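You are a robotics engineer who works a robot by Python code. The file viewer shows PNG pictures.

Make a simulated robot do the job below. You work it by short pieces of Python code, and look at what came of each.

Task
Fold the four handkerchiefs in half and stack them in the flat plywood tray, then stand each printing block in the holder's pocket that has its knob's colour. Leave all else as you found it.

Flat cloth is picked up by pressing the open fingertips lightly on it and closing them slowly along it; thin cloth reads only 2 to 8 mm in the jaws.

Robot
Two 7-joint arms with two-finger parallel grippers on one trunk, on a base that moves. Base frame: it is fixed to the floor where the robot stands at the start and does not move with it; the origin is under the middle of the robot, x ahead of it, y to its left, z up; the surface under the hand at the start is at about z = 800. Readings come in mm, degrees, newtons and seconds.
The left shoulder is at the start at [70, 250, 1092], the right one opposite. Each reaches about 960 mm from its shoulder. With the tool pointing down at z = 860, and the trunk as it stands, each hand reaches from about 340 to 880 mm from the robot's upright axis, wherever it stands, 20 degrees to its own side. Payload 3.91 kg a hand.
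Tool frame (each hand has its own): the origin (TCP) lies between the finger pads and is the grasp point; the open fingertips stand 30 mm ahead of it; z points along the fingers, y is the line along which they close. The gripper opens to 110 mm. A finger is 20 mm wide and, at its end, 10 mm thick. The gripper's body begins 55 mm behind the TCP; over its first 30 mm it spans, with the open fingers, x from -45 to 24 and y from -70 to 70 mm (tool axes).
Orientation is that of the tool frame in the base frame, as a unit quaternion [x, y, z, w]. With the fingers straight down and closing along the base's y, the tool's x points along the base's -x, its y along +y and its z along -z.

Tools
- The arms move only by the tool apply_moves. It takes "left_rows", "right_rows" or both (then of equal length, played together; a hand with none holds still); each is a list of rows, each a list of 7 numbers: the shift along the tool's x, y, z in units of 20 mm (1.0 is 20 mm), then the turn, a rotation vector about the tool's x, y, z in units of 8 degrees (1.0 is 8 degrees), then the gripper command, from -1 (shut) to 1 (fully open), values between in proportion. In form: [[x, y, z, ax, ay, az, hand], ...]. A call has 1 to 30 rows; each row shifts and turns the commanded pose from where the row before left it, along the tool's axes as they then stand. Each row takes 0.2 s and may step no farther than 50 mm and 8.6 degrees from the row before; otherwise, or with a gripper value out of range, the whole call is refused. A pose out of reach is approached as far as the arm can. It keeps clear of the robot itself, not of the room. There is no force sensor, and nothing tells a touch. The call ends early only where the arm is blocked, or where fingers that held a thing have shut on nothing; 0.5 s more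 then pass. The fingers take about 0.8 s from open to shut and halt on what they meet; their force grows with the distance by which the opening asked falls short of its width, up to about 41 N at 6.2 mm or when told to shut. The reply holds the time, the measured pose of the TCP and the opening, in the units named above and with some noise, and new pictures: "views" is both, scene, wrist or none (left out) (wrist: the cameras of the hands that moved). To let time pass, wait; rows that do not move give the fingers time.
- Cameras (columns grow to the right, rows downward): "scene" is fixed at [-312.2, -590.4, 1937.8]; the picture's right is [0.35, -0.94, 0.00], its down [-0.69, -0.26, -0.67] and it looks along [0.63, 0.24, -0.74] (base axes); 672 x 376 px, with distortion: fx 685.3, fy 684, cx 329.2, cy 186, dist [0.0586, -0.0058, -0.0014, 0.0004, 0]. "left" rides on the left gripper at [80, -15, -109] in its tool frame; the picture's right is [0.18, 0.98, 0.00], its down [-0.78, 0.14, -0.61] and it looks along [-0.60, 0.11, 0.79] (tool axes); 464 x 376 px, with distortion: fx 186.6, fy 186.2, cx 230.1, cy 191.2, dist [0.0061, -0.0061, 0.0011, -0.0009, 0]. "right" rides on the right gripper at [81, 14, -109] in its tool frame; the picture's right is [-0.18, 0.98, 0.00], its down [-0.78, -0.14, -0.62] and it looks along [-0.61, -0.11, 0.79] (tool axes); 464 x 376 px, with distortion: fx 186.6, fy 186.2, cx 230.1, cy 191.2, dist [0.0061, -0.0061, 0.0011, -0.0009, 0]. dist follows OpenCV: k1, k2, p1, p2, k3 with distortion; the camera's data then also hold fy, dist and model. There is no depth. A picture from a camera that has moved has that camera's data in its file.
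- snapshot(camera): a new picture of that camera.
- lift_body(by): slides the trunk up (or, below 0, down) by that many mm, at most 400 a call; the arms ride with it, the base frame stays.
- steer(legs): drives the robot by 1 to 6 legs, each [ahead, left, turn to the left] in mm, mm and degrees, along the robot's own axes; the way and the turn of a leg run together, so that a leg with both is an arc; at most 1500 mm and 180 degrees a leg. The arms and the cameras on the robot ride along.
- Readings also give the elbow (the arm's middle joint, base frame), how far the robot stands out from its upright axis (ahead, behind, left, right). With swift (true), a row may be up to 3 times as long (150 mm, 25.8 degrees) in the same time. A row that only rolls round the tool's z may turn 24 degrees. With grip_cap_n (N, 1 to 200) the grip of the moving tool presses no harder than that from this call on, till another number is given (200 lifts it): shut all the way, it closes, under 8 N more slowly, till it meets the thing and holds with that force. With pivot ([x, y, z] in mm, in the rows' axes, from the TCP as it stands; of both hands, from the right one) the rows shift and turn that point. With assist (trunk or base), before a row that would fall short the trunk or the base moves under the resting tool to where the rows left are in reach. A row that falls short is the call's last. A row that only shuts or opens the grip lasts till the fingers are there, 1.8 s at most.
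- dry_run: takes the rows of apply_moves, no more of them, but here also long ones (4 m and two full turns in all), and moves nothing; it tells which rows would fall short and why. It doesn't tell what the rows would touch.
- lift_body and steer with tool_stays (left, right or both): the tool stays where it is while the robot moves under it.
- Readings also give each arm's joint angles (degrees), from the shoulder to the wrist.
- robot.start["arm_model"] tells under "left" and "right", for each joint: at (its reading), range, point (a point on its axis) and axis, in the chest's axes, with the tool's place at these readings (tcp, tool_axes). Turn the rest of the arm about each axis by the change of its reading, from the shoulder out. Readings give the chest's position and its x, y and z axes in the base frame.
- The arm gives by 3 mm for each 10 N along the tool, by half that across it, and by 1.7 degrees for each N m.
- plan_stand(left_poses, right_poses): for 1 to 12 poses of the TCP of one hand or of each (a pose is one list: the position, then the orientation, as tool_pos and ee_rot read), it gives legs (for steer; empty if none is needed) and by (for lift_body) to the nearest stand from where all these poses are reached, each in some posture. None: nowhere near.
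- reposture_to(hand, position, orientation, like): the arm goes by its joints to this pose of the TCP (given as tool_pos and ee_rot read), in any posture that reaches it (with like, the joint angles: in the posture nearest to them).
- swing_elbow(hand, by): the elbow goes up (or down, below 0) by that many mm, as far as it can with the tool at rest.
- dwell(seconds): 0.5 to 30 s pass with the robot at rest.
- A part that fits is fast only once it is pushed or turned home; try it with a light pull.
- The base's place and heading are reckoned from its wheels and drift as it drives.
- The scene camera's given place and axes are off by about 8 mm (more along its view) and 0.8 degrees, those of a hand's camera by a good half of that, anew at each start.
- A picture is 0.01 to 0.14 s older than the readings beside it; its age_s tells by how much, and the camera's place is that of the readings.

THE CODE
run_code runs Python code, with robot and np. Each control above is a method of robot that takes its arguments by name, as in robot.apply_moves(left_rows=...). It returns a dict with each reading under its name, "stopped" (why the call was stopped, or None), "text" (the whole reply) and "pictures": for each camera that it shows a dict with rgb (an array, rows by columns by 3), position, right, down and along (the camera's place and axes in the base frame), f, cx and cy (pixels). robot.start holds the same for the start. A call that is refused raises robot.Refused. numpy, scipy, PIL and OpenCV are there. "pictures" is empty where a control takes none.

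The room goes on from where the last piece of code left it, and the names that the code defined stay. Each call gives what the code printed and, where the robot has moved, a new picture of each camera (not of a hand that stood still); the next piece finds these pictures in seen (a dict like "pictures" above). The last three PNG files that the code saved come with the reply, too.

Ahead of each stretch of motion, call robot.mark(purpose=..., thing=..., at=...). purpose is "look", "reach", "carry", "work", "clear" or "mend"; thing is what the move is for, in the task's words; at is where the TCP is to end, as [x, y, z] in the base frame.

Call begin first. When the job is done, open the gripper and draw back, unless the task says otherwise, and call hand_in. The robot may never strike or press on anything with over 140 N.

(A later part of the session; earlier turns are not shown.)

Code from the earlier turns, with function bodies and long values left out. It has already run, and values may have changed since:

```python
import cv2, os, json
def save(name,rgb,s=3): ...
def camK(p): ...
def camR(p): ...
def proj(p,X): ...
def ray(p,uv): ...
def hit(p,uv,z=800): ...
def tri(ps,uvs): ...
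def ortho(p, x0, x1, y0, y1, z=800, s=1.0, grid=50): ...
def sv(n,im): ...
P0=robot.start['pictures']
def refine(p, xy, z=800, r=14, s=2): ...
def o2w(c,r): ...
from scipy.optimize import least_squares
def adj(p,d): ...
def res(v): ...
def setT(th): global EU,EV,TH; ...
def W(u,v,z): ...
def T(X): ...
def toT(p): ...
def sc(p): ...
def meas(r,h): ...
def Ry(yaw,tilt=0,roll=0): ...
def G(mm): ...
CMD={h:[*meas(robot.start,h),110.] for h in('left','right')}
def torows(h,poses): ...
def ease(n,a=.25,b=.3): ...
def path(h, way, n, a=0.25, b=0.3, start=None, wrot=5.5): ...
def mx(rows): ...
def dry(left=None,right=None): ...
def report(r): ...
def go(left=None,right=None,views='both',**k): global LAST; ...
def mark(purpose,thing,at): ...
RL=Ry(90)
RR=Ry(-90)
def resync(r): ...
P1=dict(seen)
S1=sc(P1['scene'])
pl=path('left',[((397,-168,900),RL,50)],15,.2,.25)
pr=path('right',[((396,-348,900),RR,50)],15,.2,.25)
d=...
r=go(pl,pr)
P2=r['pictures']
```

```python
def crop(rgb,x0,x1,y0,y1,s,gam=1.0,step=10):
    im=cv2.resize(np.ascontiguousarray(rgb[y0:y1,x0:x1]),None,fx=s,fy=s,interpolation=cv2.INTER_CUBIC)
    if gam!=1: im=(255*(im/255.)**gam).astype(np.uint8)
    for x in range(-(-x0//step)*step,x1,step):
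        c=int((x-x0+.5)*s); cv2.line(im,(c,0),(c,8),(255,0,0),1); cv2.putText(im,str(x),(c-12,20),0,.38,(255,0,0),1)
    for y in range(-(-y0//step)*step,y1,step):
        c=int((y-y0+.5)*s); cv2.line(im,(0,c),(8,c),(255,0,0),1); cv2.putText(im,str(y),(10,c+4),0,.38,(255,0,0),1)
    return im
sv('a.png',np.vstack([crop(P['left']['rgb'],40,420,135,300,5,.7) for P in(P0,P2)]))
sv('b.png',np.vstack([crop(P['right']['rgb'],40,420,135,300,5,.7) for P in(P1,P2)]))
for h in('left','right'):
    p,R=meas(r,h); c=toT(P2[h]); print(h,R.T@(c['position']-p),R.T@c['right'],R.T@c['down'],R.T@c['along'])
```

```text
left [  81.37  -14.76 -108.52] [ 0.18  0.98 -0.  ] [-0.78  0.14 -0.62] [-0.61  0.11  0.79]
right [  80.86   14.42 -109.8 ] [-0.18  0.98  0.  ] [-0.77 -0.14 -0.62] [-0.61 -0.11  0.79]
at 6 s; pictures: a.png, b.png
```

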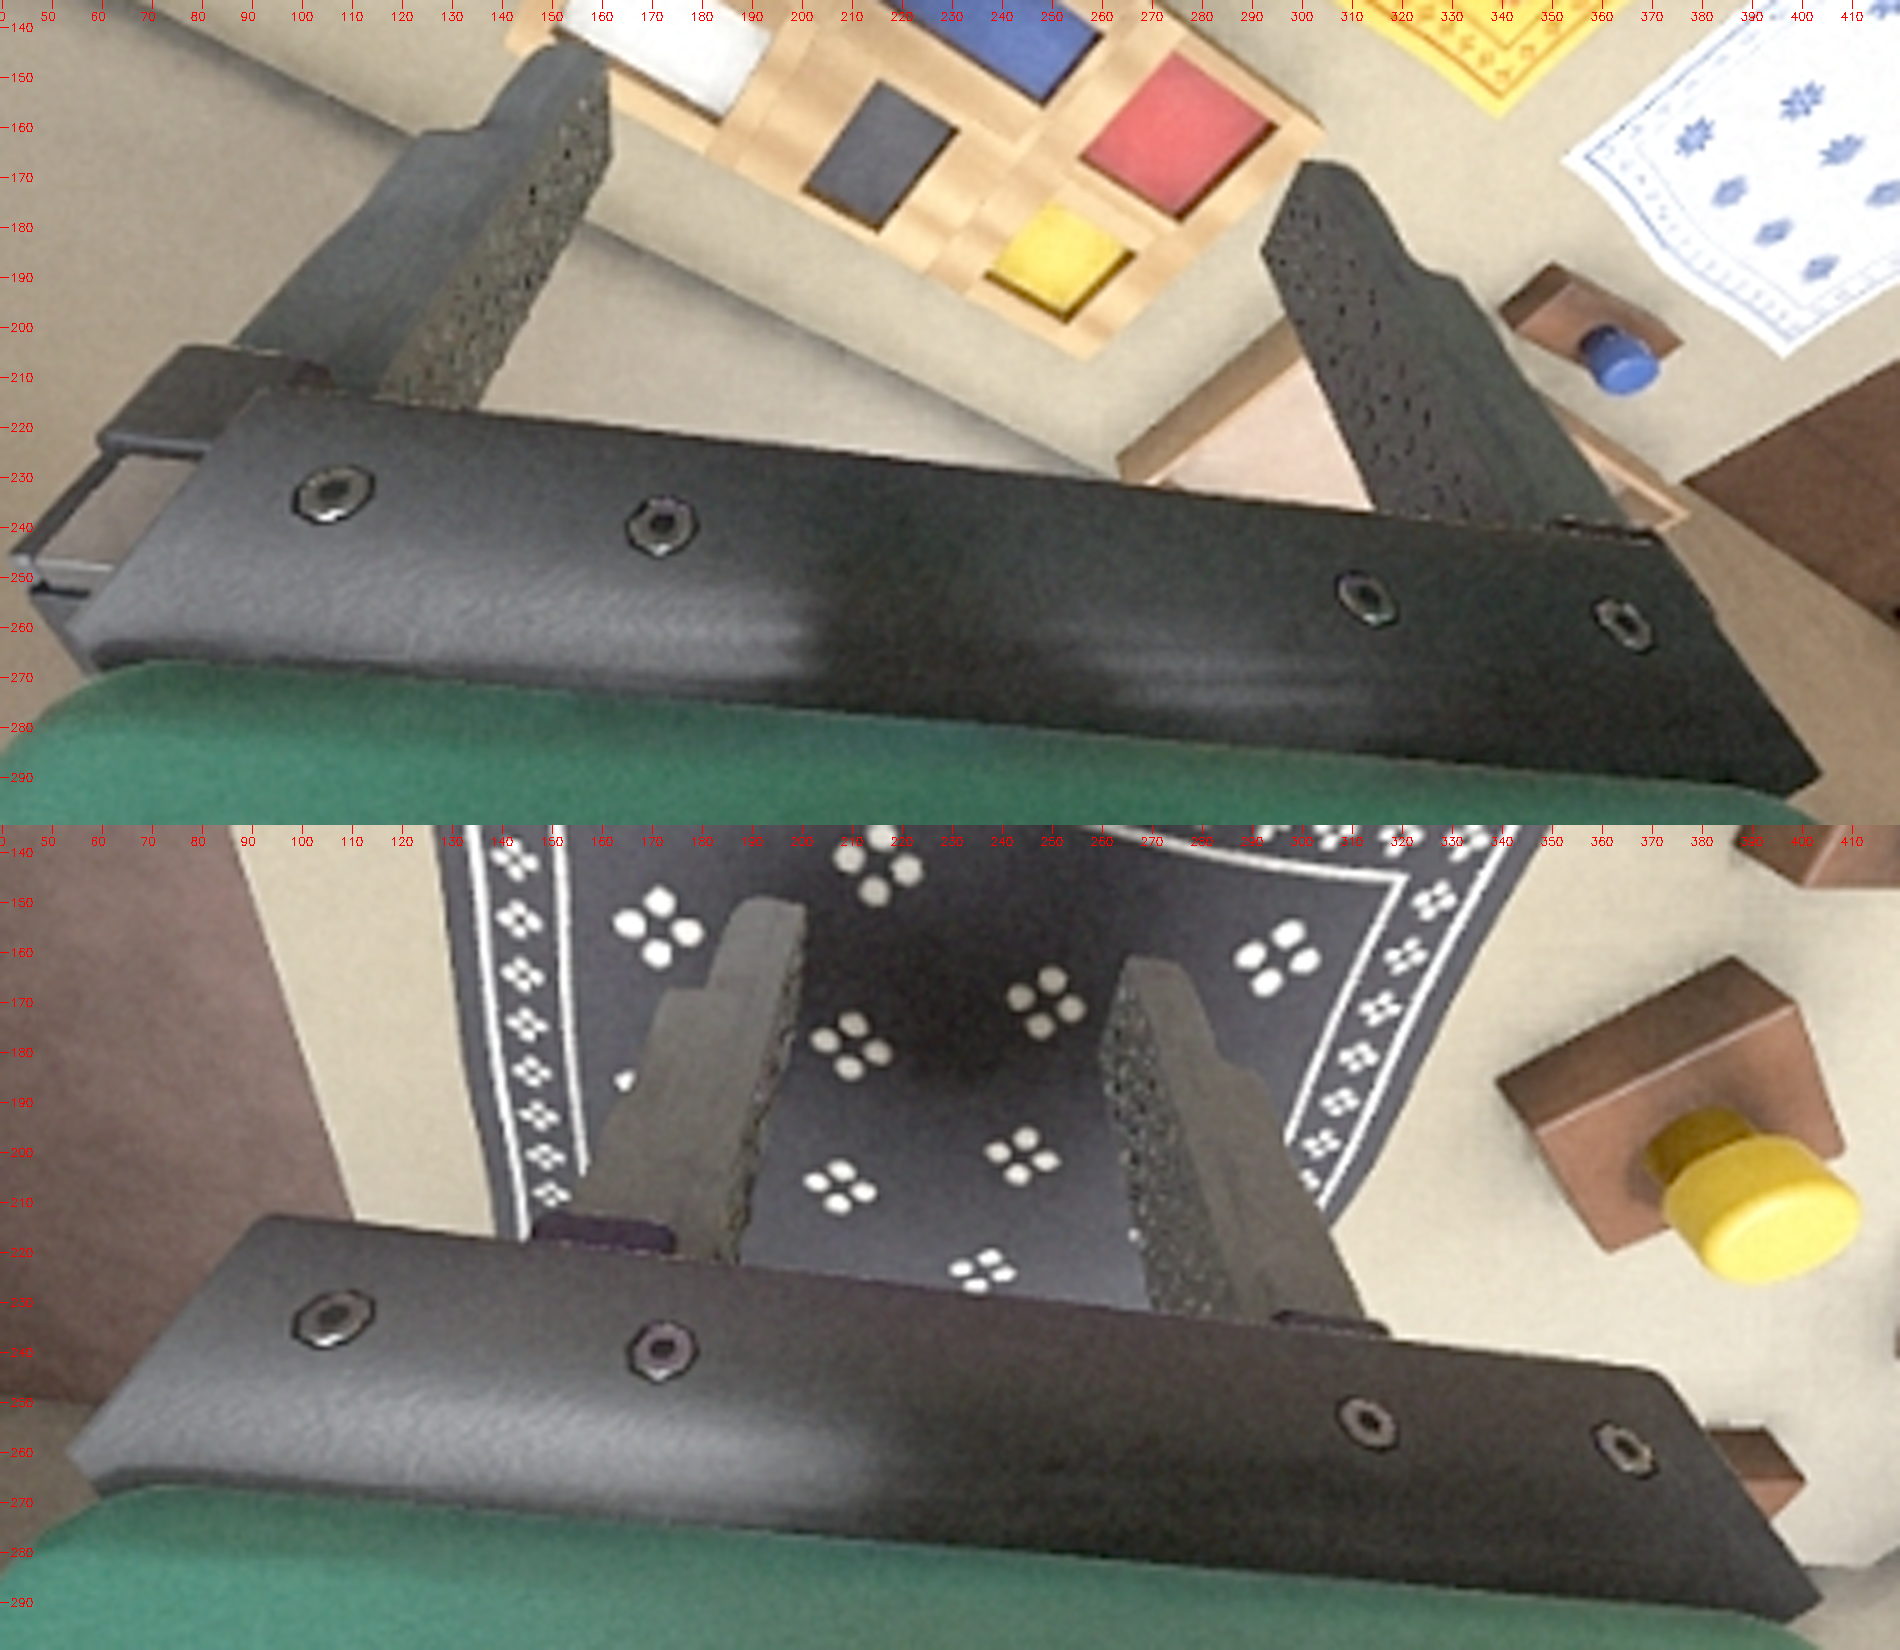

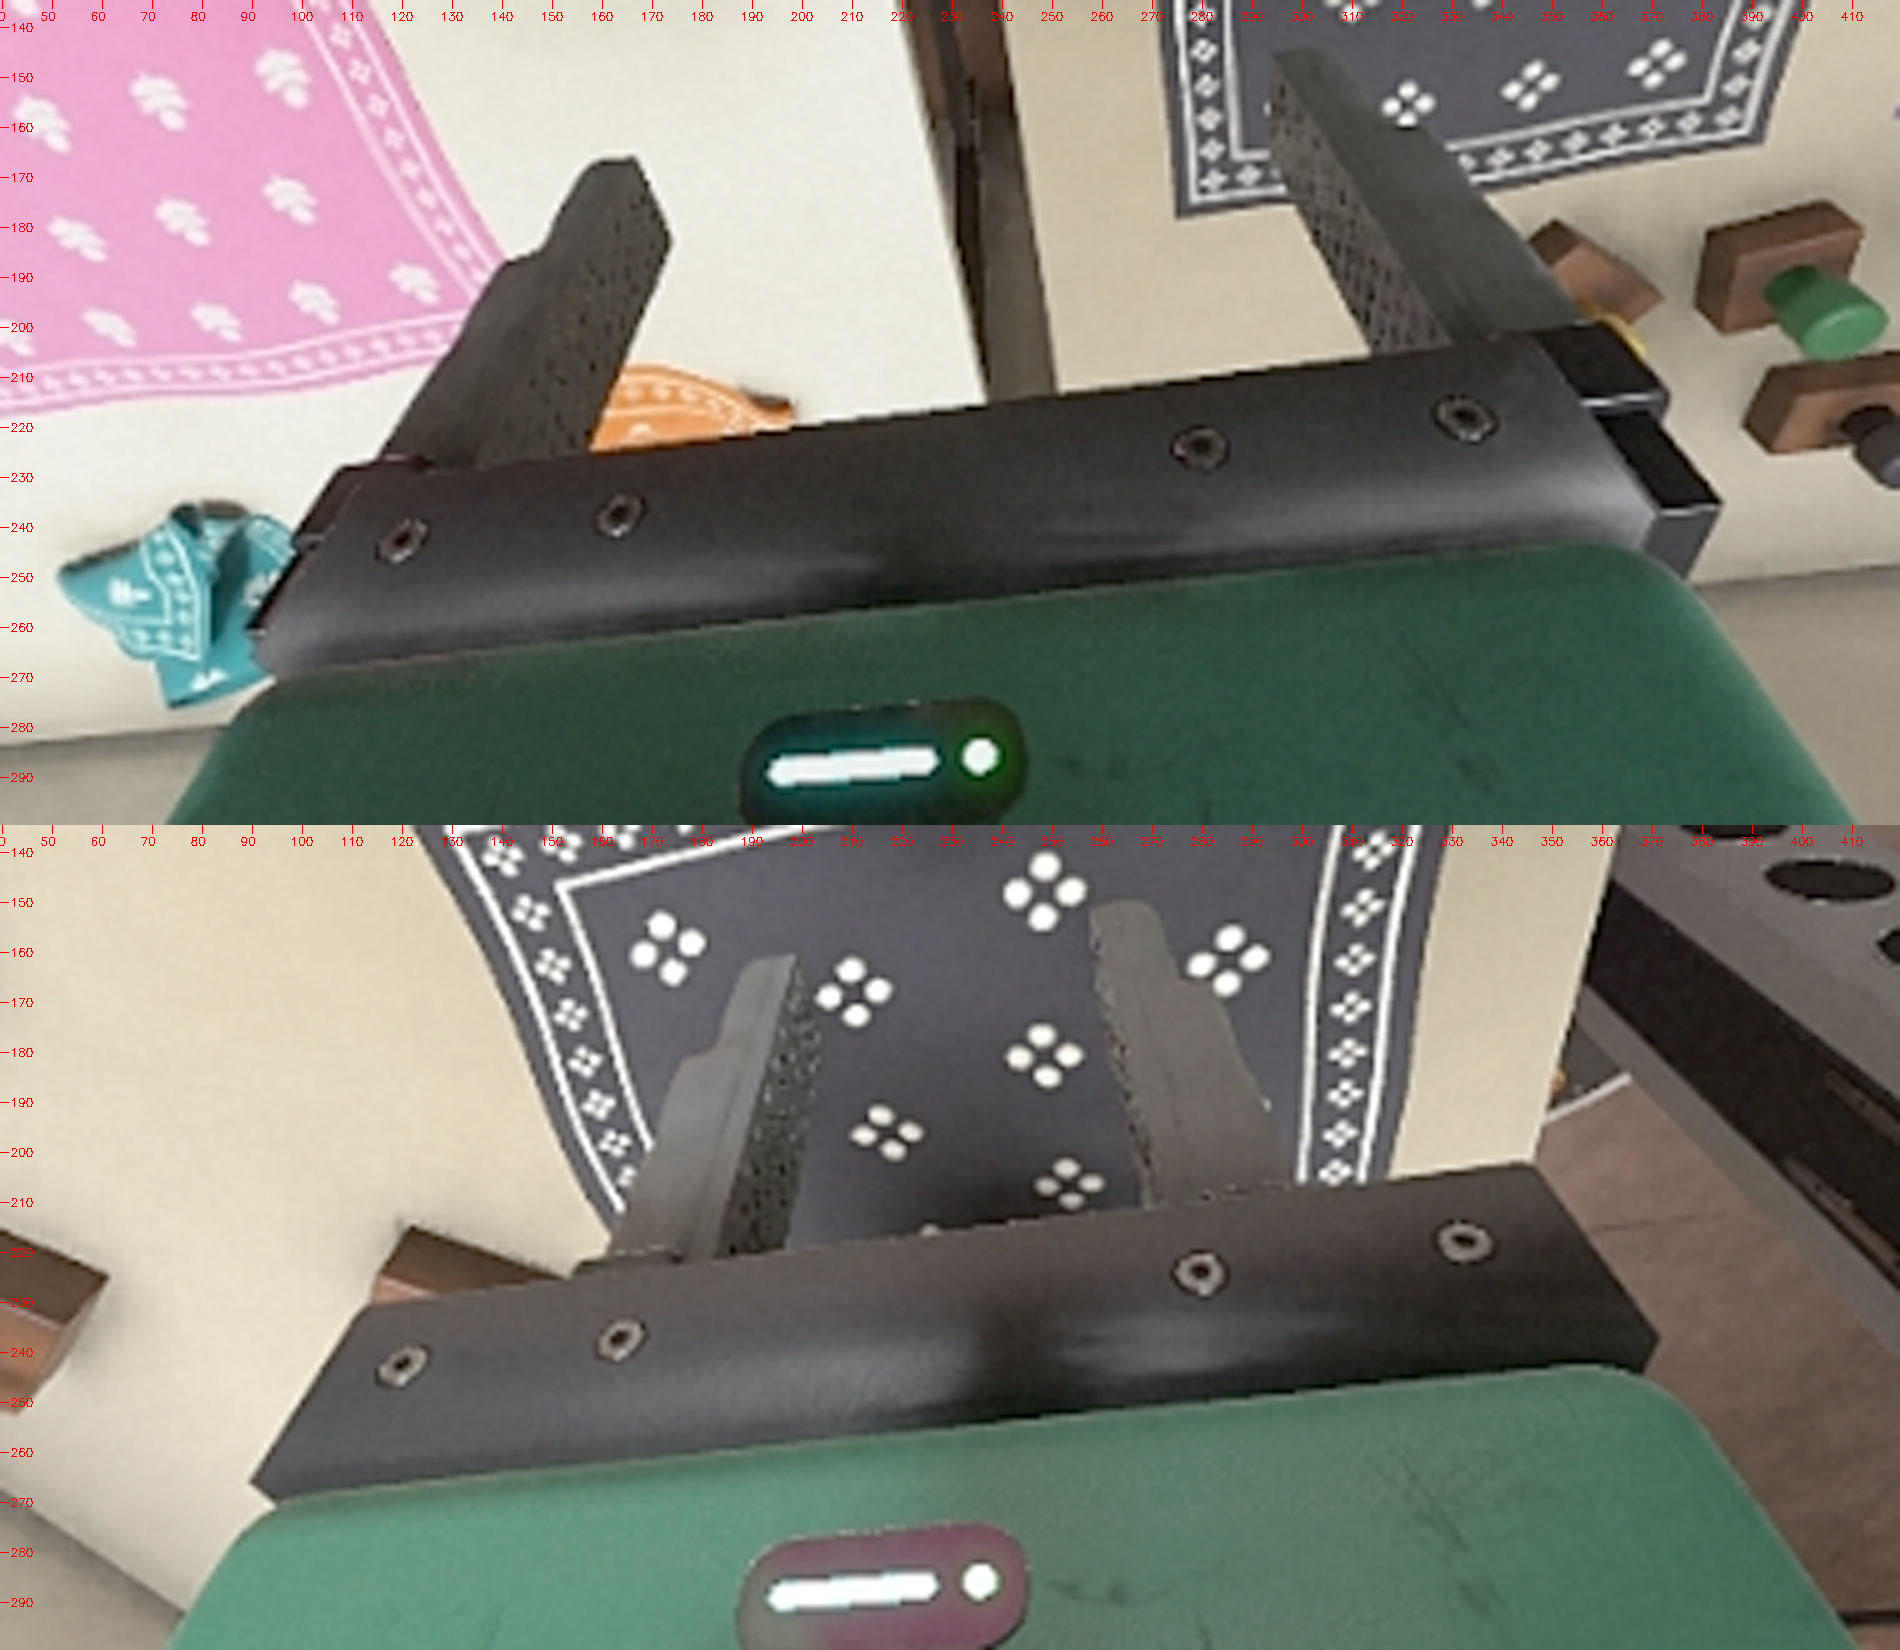

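```python
def toolcam(r,h,pic):
    p,R=meas(r,h); c=toT(pic); q=dict(pic); q['position']=R.T@(c['position']-p)
    for k in('right','down','along'): q[k]=R.T@c[k]
    return q
NOM={}
rs=[robot.snapshot(camera=h) for h in('left','right')]
print(rs[0].keys())
for h in('left','right'):
    qs=[toolcam(robot.start,h,P0[h]),toolcam(r,h,P2[h])]
    NOM[h]=dict(qs[0])
    for k in('position','right','down','along'): NOM[h][k]=np.mean([q[k] for q in qs],0)
    print(h,[NOM[h][k] for k in('position','right','down','along')])
cp=lambda c,r_:(40+c/5-.5,135+r_/5-.5)
F={'left':dict(tips=[(1,-55,605,48),(-1,-55,612,152),(1,55,1303,160),(-1,55,1261,250),(1,-25.2,805,80),(1,25.2,1126,131),(-1,25.2,1099,227)],scr=[(334,493),(662,524),(1366,598),(1626,623)],rail=[(260,390),(1660,547),(67,627),(1823,773)]),
'right':dict(tips=[(1,-55,635,156),(-1,-55,672,240),(1,55,1272,52),(-1,55,1272,148),(1,-25.2,795,130),(-1,-25.2,822,217),(1,25.2,1090,80)],scr=[(403,540),(620,513),(1200,447),(1465,417)],rail=[(362,482),(1532,335),(250,655),(1660,512)])}
def res2(v):
    g=v[12:]; out=[]
    for i,h in enumerate(('left','right')):
        c=adj(NOM[h],v[6*i:6*i+6]); f=F[h]
        for sx,y,a,b in f['tips']: out+=list((proj(c,[sx*g[0],y+np.sign(y)*g[11],g[1]])[0]-cp(a,b))/.6)
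        for y,(a,b) in zip((-g[4],-g[5],g[5],g[4]),f['scr']): out+=list((proj(c,[g[2],y,g[3]])[0]-cp(a,b))/.3)
        for X,(a,b) in zip(([g[6],-g[7],g[8]],[g[6],g[7],g[8]],[g[9],-g[7],g[10]],[g[9],g[7],g[10]]),f['rail']): out+=list((proj(c,X)[0]-cp(a,b))/1.)
        out+=list(v[6*i:6*i+3]/4)+list(v[6*i+3:6*i+6]/.4)
    out+=[(g[0]-10)/1,(g[1]-30)/.5,g[11]/.5,(g[2]-g[6])/1,(g[9]-g[6])/3]
    return np.array(out)
s2=least_squares(res2,np.r_[np.zeros(12),10,30,24,-60,45,25,24,55,-55,24,-70,0])
print(s2.x[:6],s2.x[6:12],s2.x[12:]); print(np.sqrt(np.diag(np.linalg.inv(s2.jac.T@s2.jac)))); print(s2.fun)
```

```text
dict_keys(['stopped', 'text', 'taken', 'pictures'])
left [array([  81.03,  -14.46, -108.52]), array([ 0.18,  0.98, -0.  ]), array([-0.78,  0.14, -0.62]), array([-0.61,  0.11,  0.79])]
right [array([  80.77,   14.26, -109.69]), array([-0.18,  0.98, -0.  ]), array([-0.77, -0.14, -0.62]), array([-0.61, -0.11,  0.79])]
[-5.4  -0.51  6.68 -0.21 -0.    0.31] [ 1.5   1.09 -4.75  0.2  -0.02 -0.14] [  9.25  29.97  22.3  -62.87  45.51  24.94  21.8   54.47 -54.54  21.79 -72.92   0.44]
[0.83 0.45 1.08 0.11 0.28 0.15 0.89 0.5  1.14 0.13 0.28 0.15 0.17 0.49 0.98 1.07 0.74 0.41 0.99 0.87 1.14 1.02 1.03 0.3 ]
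[ 0.03  0.35 -0.27  1.08  0.55 -0.44  0.4  -0.25  0.07  0.12  0.71 -0.01 -0.6  -0.55 -0.55 -0.64  0.52  0.73  0.66 -0.56 -0.93  0.55  0.19 -0.24  0.22 -0.07
  0.01 -0.2  -0.12  0.14 -1.35 -0.13  1.67 -0.53 -0.    0.76 -0.08 -0.38  0.07 -0.51  0.31  0.19 -0.8   0.43  0.7  -0.39  0.91 -0.45  0.6   0.53 -0.34 -0.04
  0.25  0.84  0.21 -0.24 -0.3  -0.5  -0.27  0.01 -0.12  0.29 -0.23  0.42 -0.17 -0.21  0.38  0.27 -1.19  0.5  -0.05 -0.34 -0.75 -0.06  0.89  0.5  -0.01]
at 6 s; pictures: none, as the robot has not moved
```

```python
MOUNT={'left':s2.x[:6].copy(),'right':s2.x[6:12].copy()}
def hc(pic,h):
    # corrected hand camera in table axes, from the picture's own told place
    c=toT(pic); Rt=camR(c).T@camR(NOM[h])   # tool axes
    d=MOUNT[h]; return adj(c,np.r_[Rt@d[:3],Rt@d[3:]])
sv('a.png',np.hstack([ortho(hc(P2[h],h),230,570,-430,-90,800,2.4) for h in('left','right')]))
sv('b.png',np.hstack([ortho(hc(P1['right'],'right'),230,570,-430,-90,800,2.4),ortho(S1,230,570,-130,210,800,2.4)]))
```

```text
at 6 s; pictures: a.png, b.png
```

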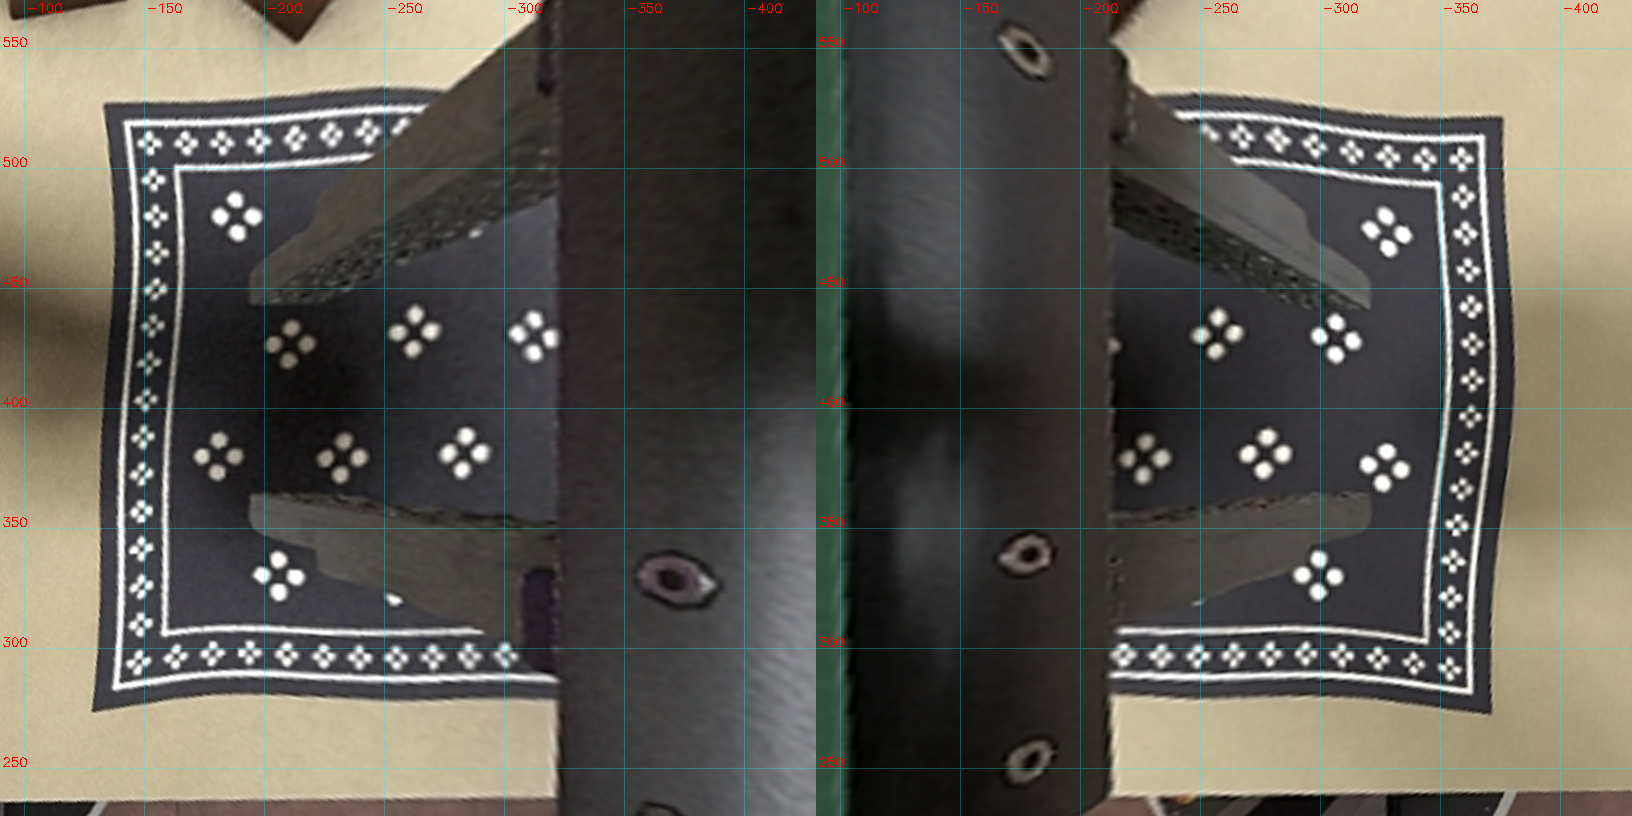

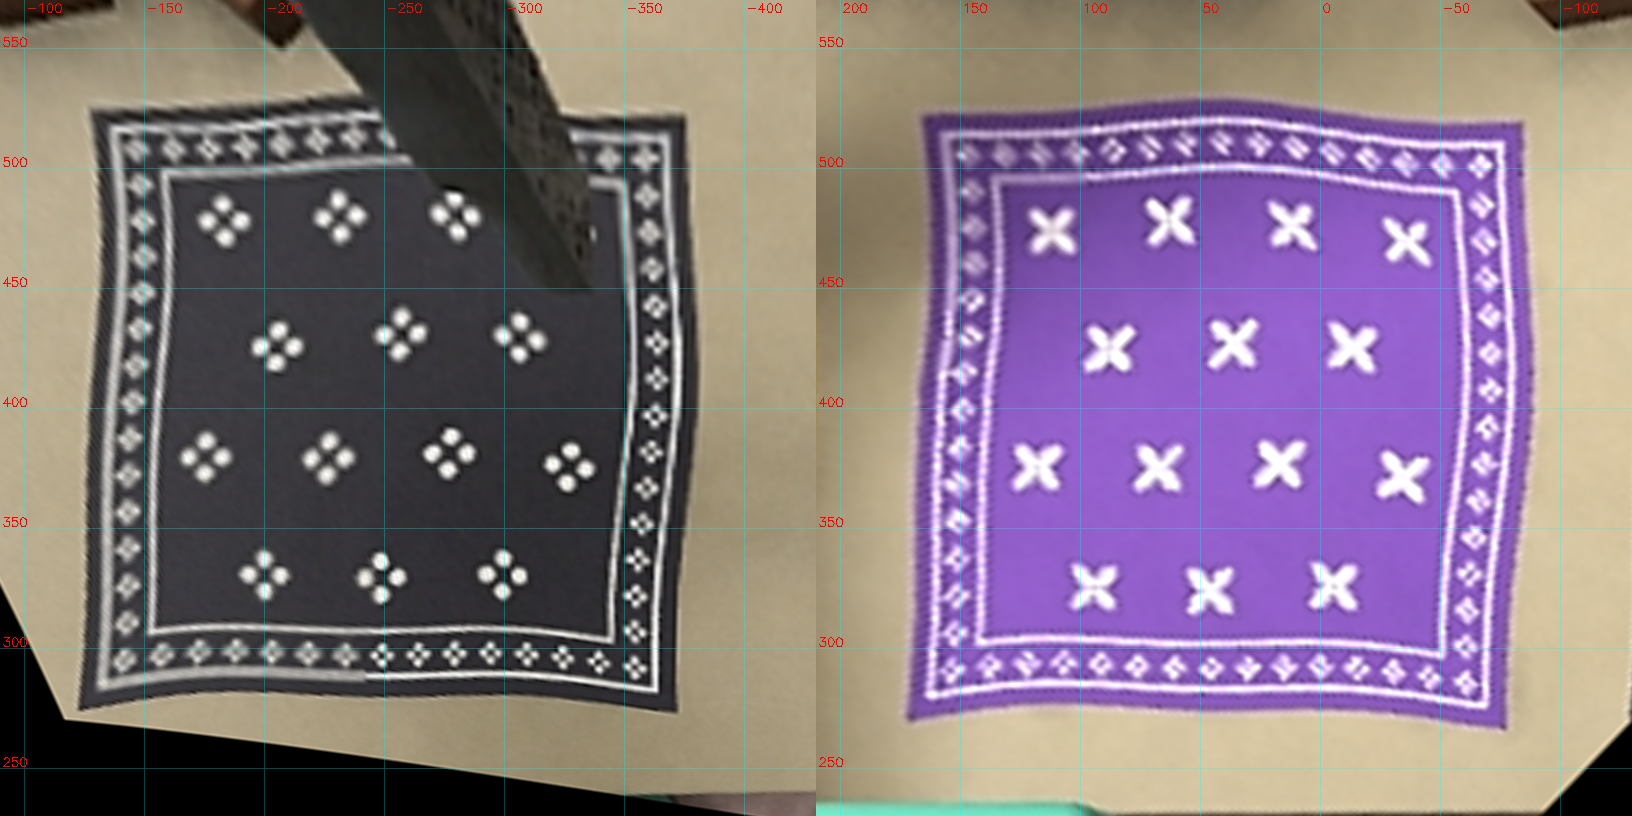

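```python
mark('reach','black handkerchief',(401,-257,826))
pl=path('left',[((403.5,-167.5,850),RL,50),((403.5,-167.5,827.5),RL,50)],6,.2,.6); pr=path('right',[((400,-347,847),RR,50),((400,-347,823),RR,50)],6,.2,.6)
r=go(pl,pr)
def both(P,s=2,gam=1):
    return np.hstack([(255*(cv2.resize(P[h]['rgb'],None,fx=s,fy=s,interpolation=cv2.INTER_CUBIC)/255.)**gam).astype(np.uint8) for h in('left','right')])
P3=r['pictures']
sv('a.png',np.hstack([ortho(hc(P3[h],h),230,570,-430,-90,z,2.4) for h,z in(('left',801),('right',796))]))
sv('b.png',both(P3,2,.7))
```

```text
left pos [ 403.1 -166.8  833.9] err [-0.4  0.7  6.4] roterr [-0.2 -0.  -0. ] gap 50.5 J [92.2, -6.3, -101.6, 97.6, 90.5, -77.8, 13.1] elb [ 463.  192. 1102.]
right pos [ 399.4 -346.6  830. ] err [-0.6  0.4  7. ] roterr [0.1 0.2 0.4] gap 49.2 J [-40.2, 118.9, 16.8, 132.8, 88.9, -55.8, -32.4] elb [ 220. -595. 1230.]
t 7.8 stopped None base [-0.5, 2.7, -24.6] chest [1.7, -1.6, 1090.4]
at 8 s; pictures: scene, right, left, a.png, b.png
```

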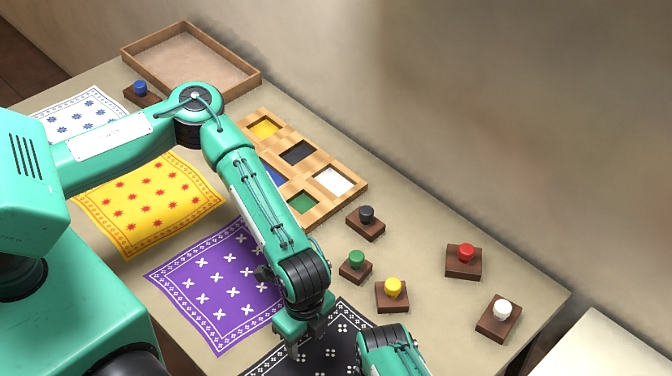

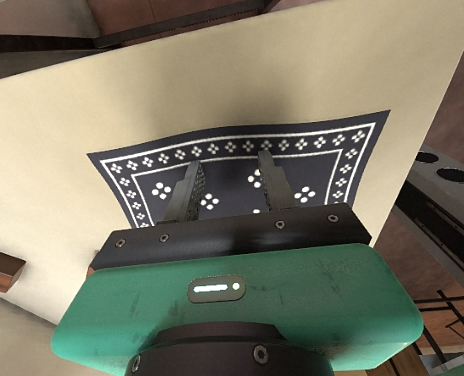

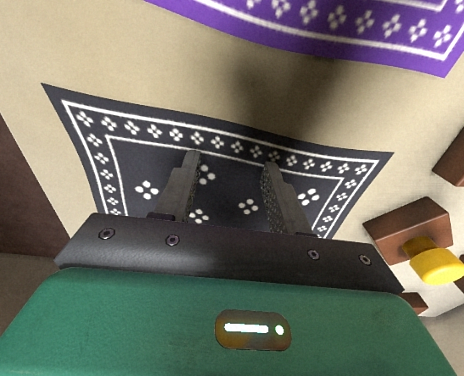

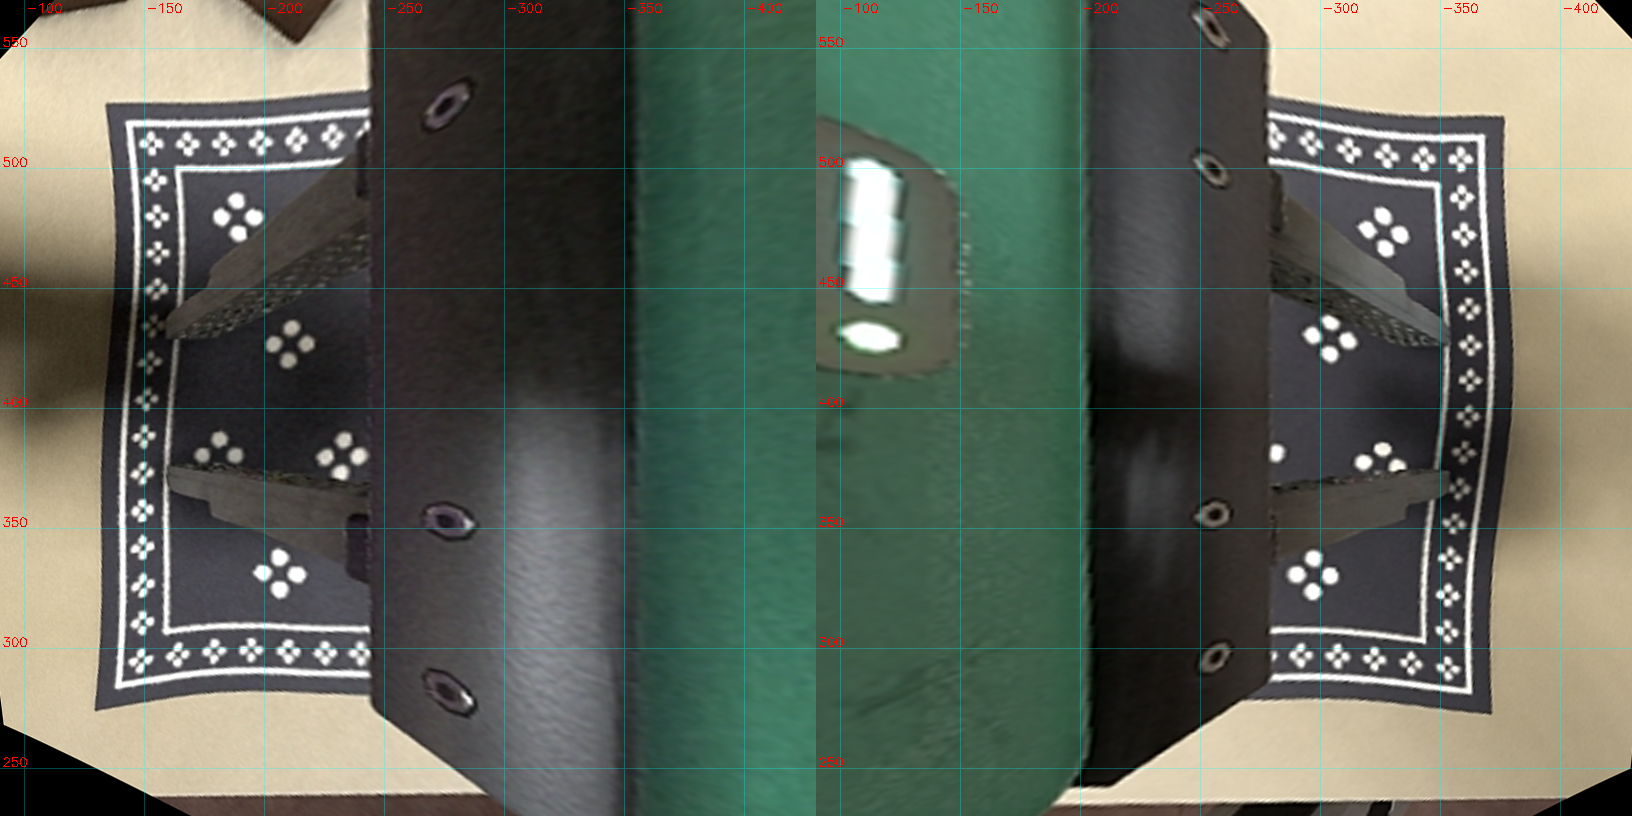

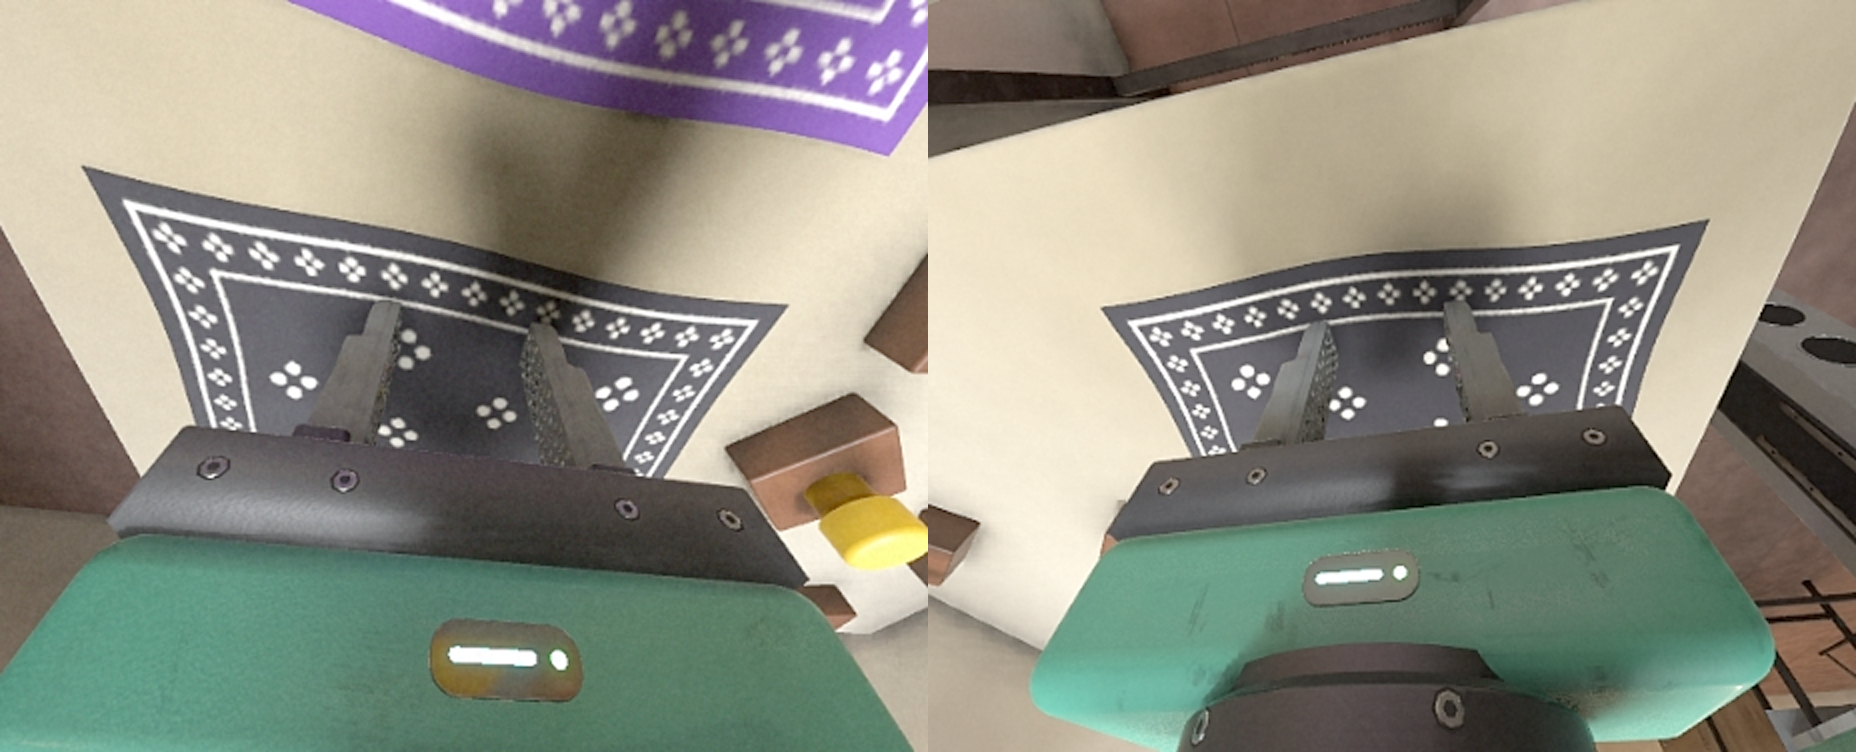

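```python
def pinch(h,dz=0,g0=50):
    p,R,_=CMD[h]; p=p+[0,0,dz]
    return [(p,R,g) for g in list(np.linspace(g0,0,9)[1:])+[0]]
mark('work','black handkerchief',(401,-257,829))
r=go(pinch('left',2.5),pinch('right',3))
P4=r['pictures']; sv('b.png',both(P4,2,.7))
```

```text
left pos [ 402.2 -167.5  834.1] err [-1.3 -0.   4.1] roterr [ 0.1  0.1 -0. ] gap 6.6 J [92.3, -6.4, -101.4, 97.9, 90.6, -78.1, 13.3] elb [ 463.  192. 1102.]
right pos [ 398.6 -346.6  830.6] err [-1.4  0.4  4.6] roterr [ 0.   0.3 -0. ] gap 2.3 J [-39.7, 118.9, 16.6, 133.2, 88.9, -56.1, -31.7] elb [ 219. -594. 1230.]
t 11.3 stopped stopped in row 7 (right hand): the held thing left the tool; the commanded pose is now the measured one base [-0.5, 2.7, -24.6] chest [2.5, -3.2, 1089.7]
time_s: 11.3
left_tool_pos: [293.7, -321.8, 834.1]
left_ee_rot: [0.843, 0.537, 0.0, -0.001]
left_finger_gap: 6.6
left_joint angles: [92.3, -6.4, -101.4, 97.9, 90.6, -78.1, 13.3]
left_elbow: [501.1, -21.9, 1102.1]
right_tool_pos: [214.8, -482.6, 830.6]
right_ee_rot: [-0.537, 0.843, 0.002, -0.001]
right_finger_gap: 2.3
right_joint angles: [-39.7, 118.9, 16.6, 133.2, 88.9, -56.1, -31.7]
right_elbow: [-53.0, -631.1, 1229.9]
left joints allow a turn about the tool's z of: [180.0, -160.0]
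right joints allow a turn about the tool's z of: [200.0, -140.0]
trunk travel left (down, up): [-525.0, 415.0]
robot x, y, heading: [-0.5, 2.7, -24.6]
stands out: [530.0, 290.0, 310.0, 690.0]
chest position: [2.5, -3.2, 1089.7]
chest axes: [[0.9111, -0.4122, -0.0032], [0.4122, 0.9111, 0.0019], [0.0021, -0.0031, 1.0]]
stopped in row 7 (right hand): the held thing left the tool; the commanded pose is now the measured one
at 11 s; pictures: scene, right, left, b.png
```

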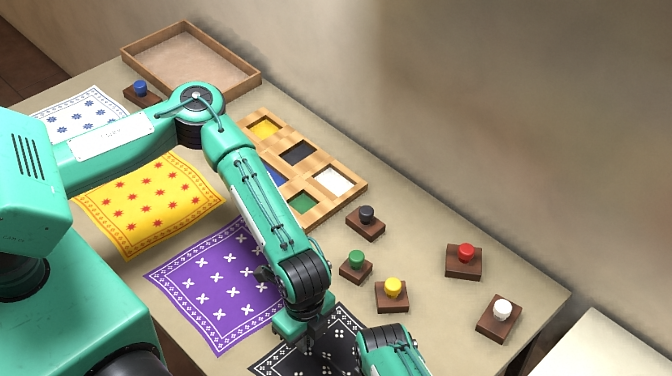

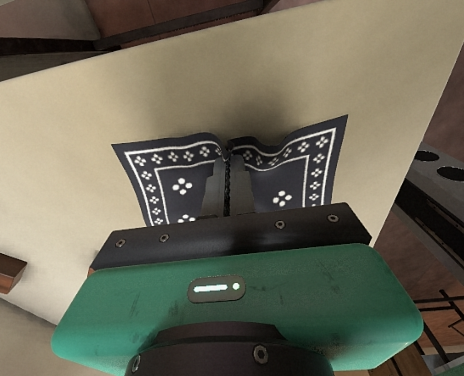

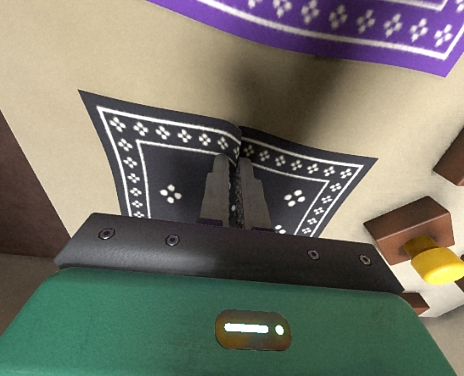

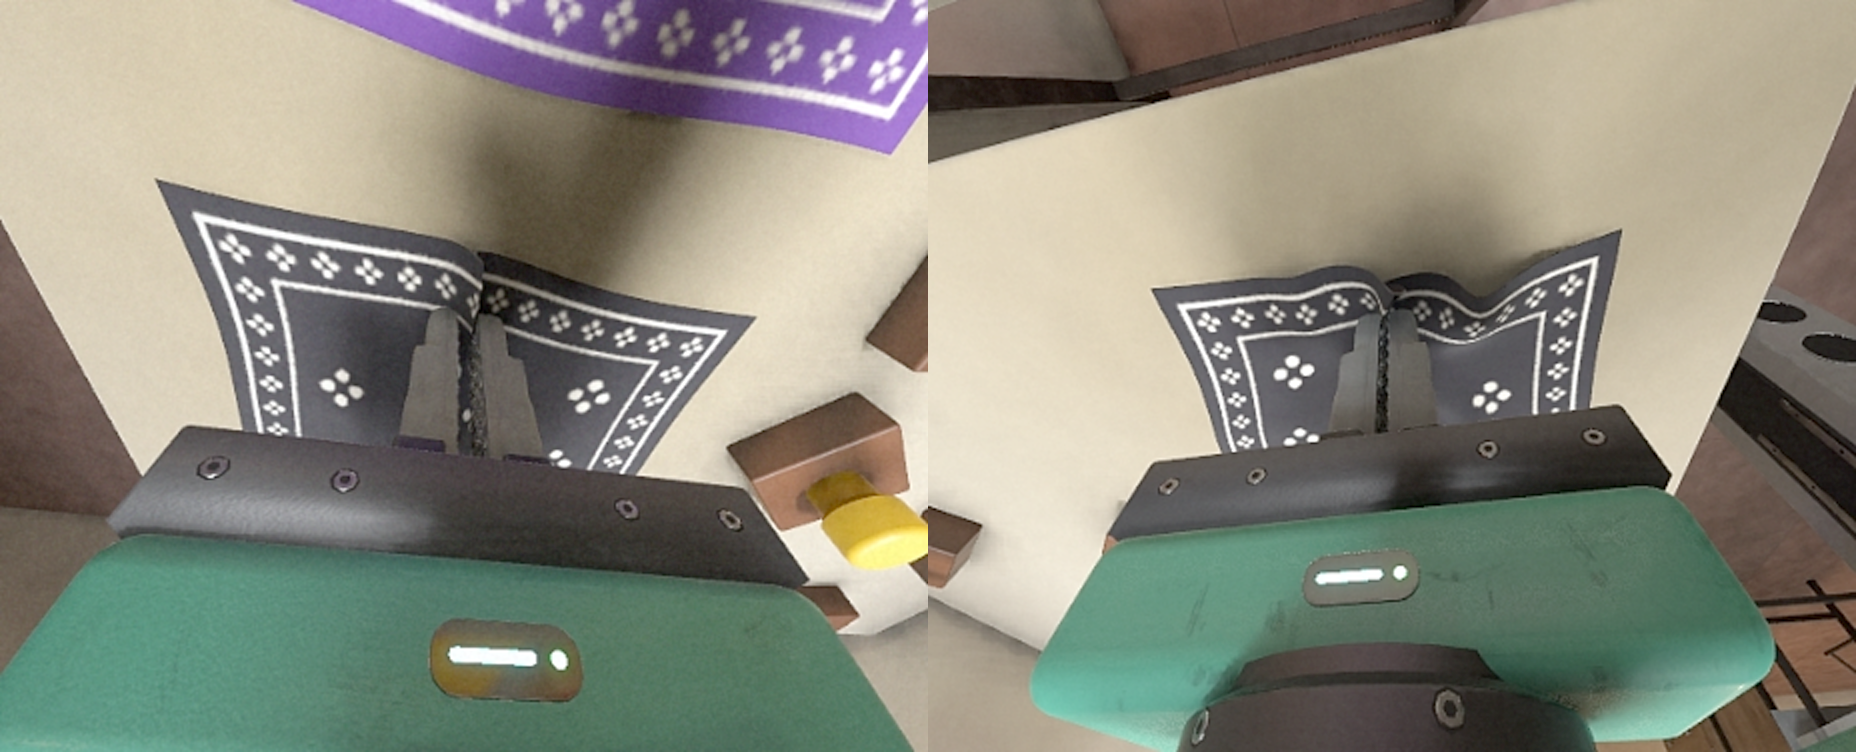

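```python
resync(r)
def avg(h,n=4):
    ps=[robot.snapshot(camera=h)['pictures'][h] for i in range(n)]
    p=dict(ps[-1]); p['rgb']=np.mean([q['rgb'] for q in ps],0).round().astype(np.uint8)
    for k in('position','right','down','along'): p[k]=np.mean([q[k] for q in ps],0)
    return p
A={h:avg(h) for h in('left','right')}
sv('a.png',np.hstack([crop(A[h]['rgb'],170,300,105,235,7,.55) for h in('left','right')]))
sv('b.png',crop(avg('scene')['rgb'],230,410,270,376,8,.55))
```

```text
at 12 s; pictures: a.png, b.png
```

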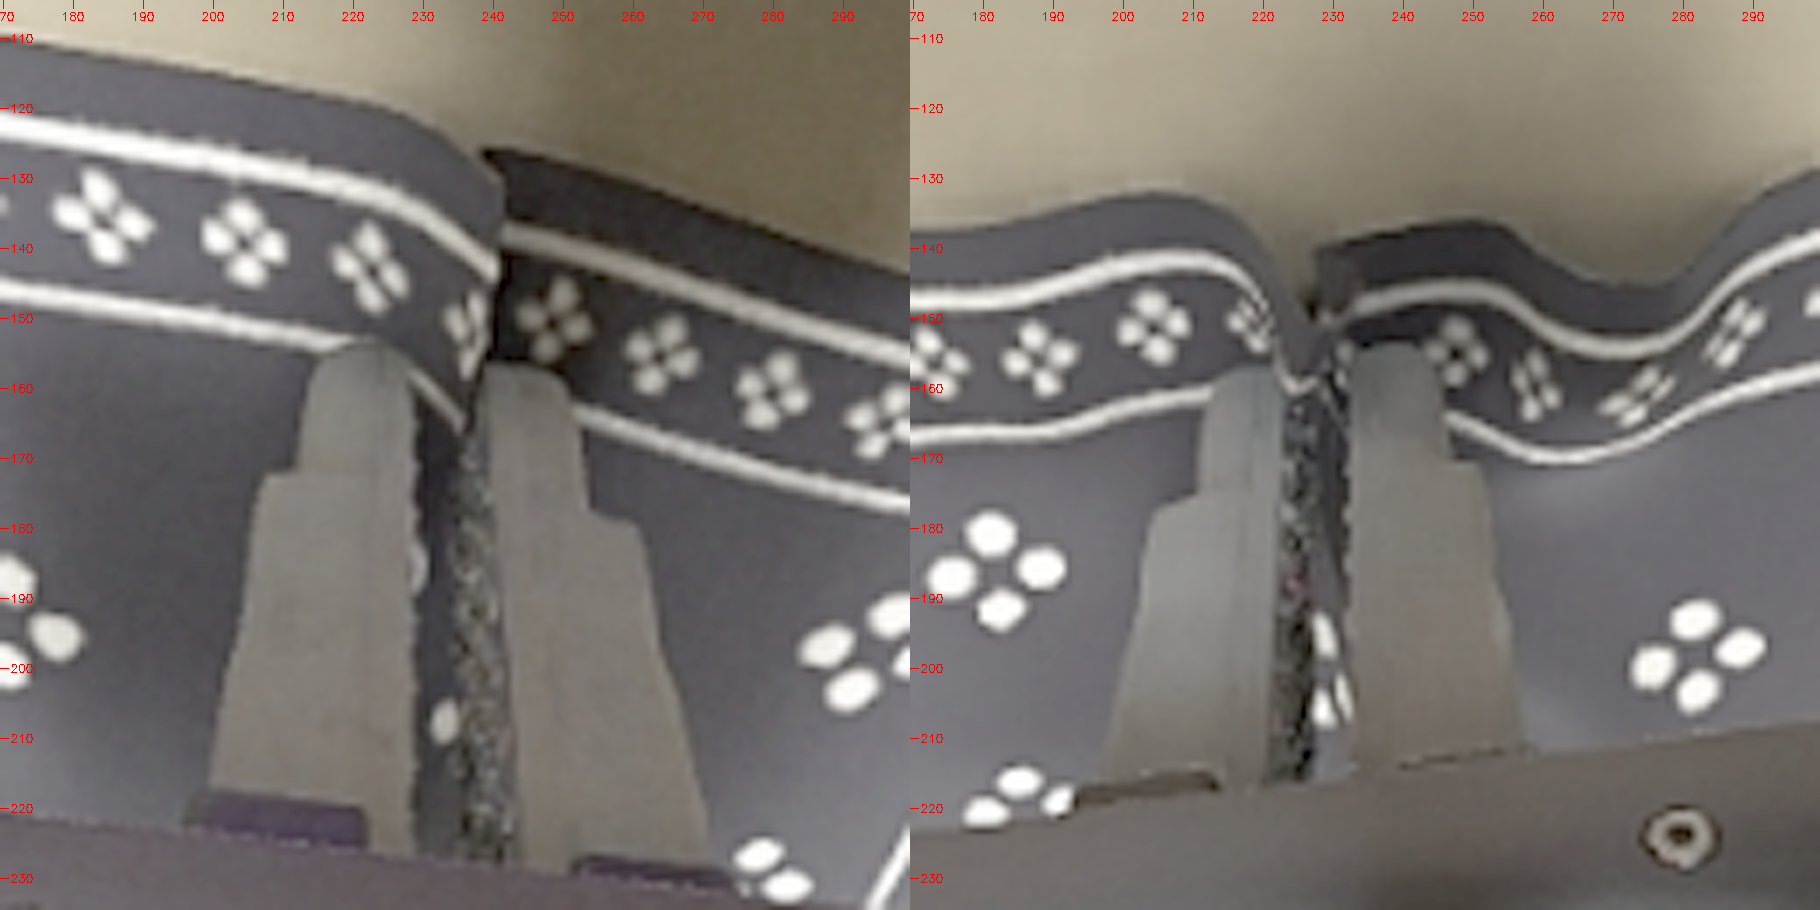

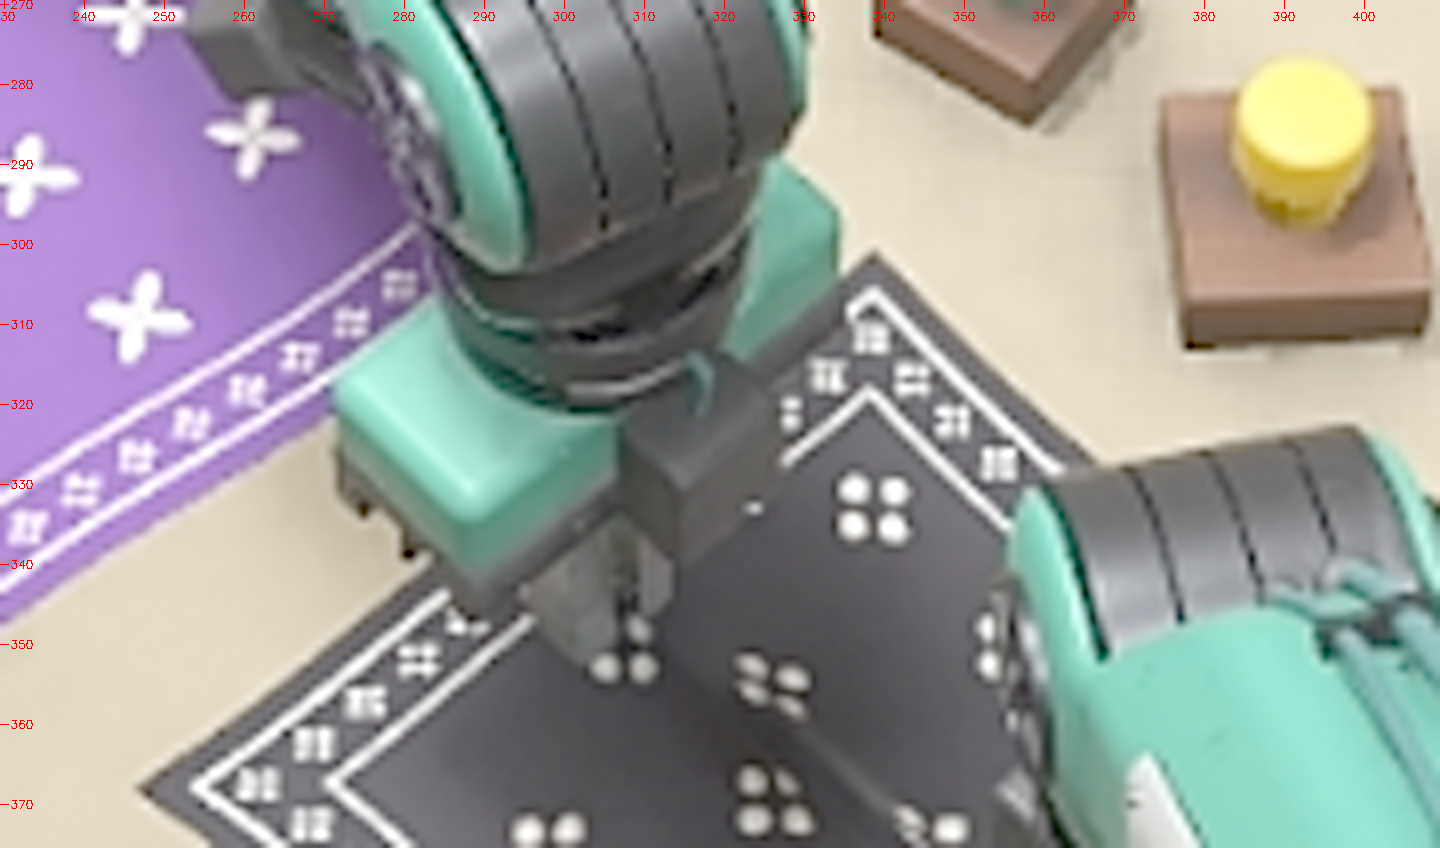

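```python
mark('work','black handkerchief',(401,-257,1005))
def hold(h,n,g=None): return [(CMD[h][0].copy(),CMD[h][1],CMD[h][2] if g is None else g)]*n
CMD['left'][2]=0;CMD['right'][2]=0
pl=hold('left',2)+path('left',[((401,-166.5,1007),RL,0)],11,.4,.3); pr=hold('right',2)+path('right',[((400,-347.5,1003),RR,0)],11,.4,.3)
r=go(pl,pr)
P5=r['pictures']; sv('b.png',both(P5,2,.7))
```

```text
left pos [ 400.9 -165.9 1006.5] err [-0.1  0.6 -0.5] roterr [ 0.1  0.1 -0.2] gap 1.8 J [104.7, -4.7, -86.7, 96.9, 104.8, -90.2, 11.2] elb [ 452.  203. 1192.]
right pos [ 400.  -347.1 1001.9] err [-0.   0.4 -1.1] roterr [-0.2 -0.1  0.3] gap 2.1 J [-13.6, 117.2, 21.3, 131.7, 113.5, -77.1, -42.2] elb [ 140. -600. 1269.]
t 15.4 stopped None base [-0.6, 2.7, -24.7] chest [2.3, -3.2, 1089.4]
at 15 s; pictures: scene, right, left, b.png
```

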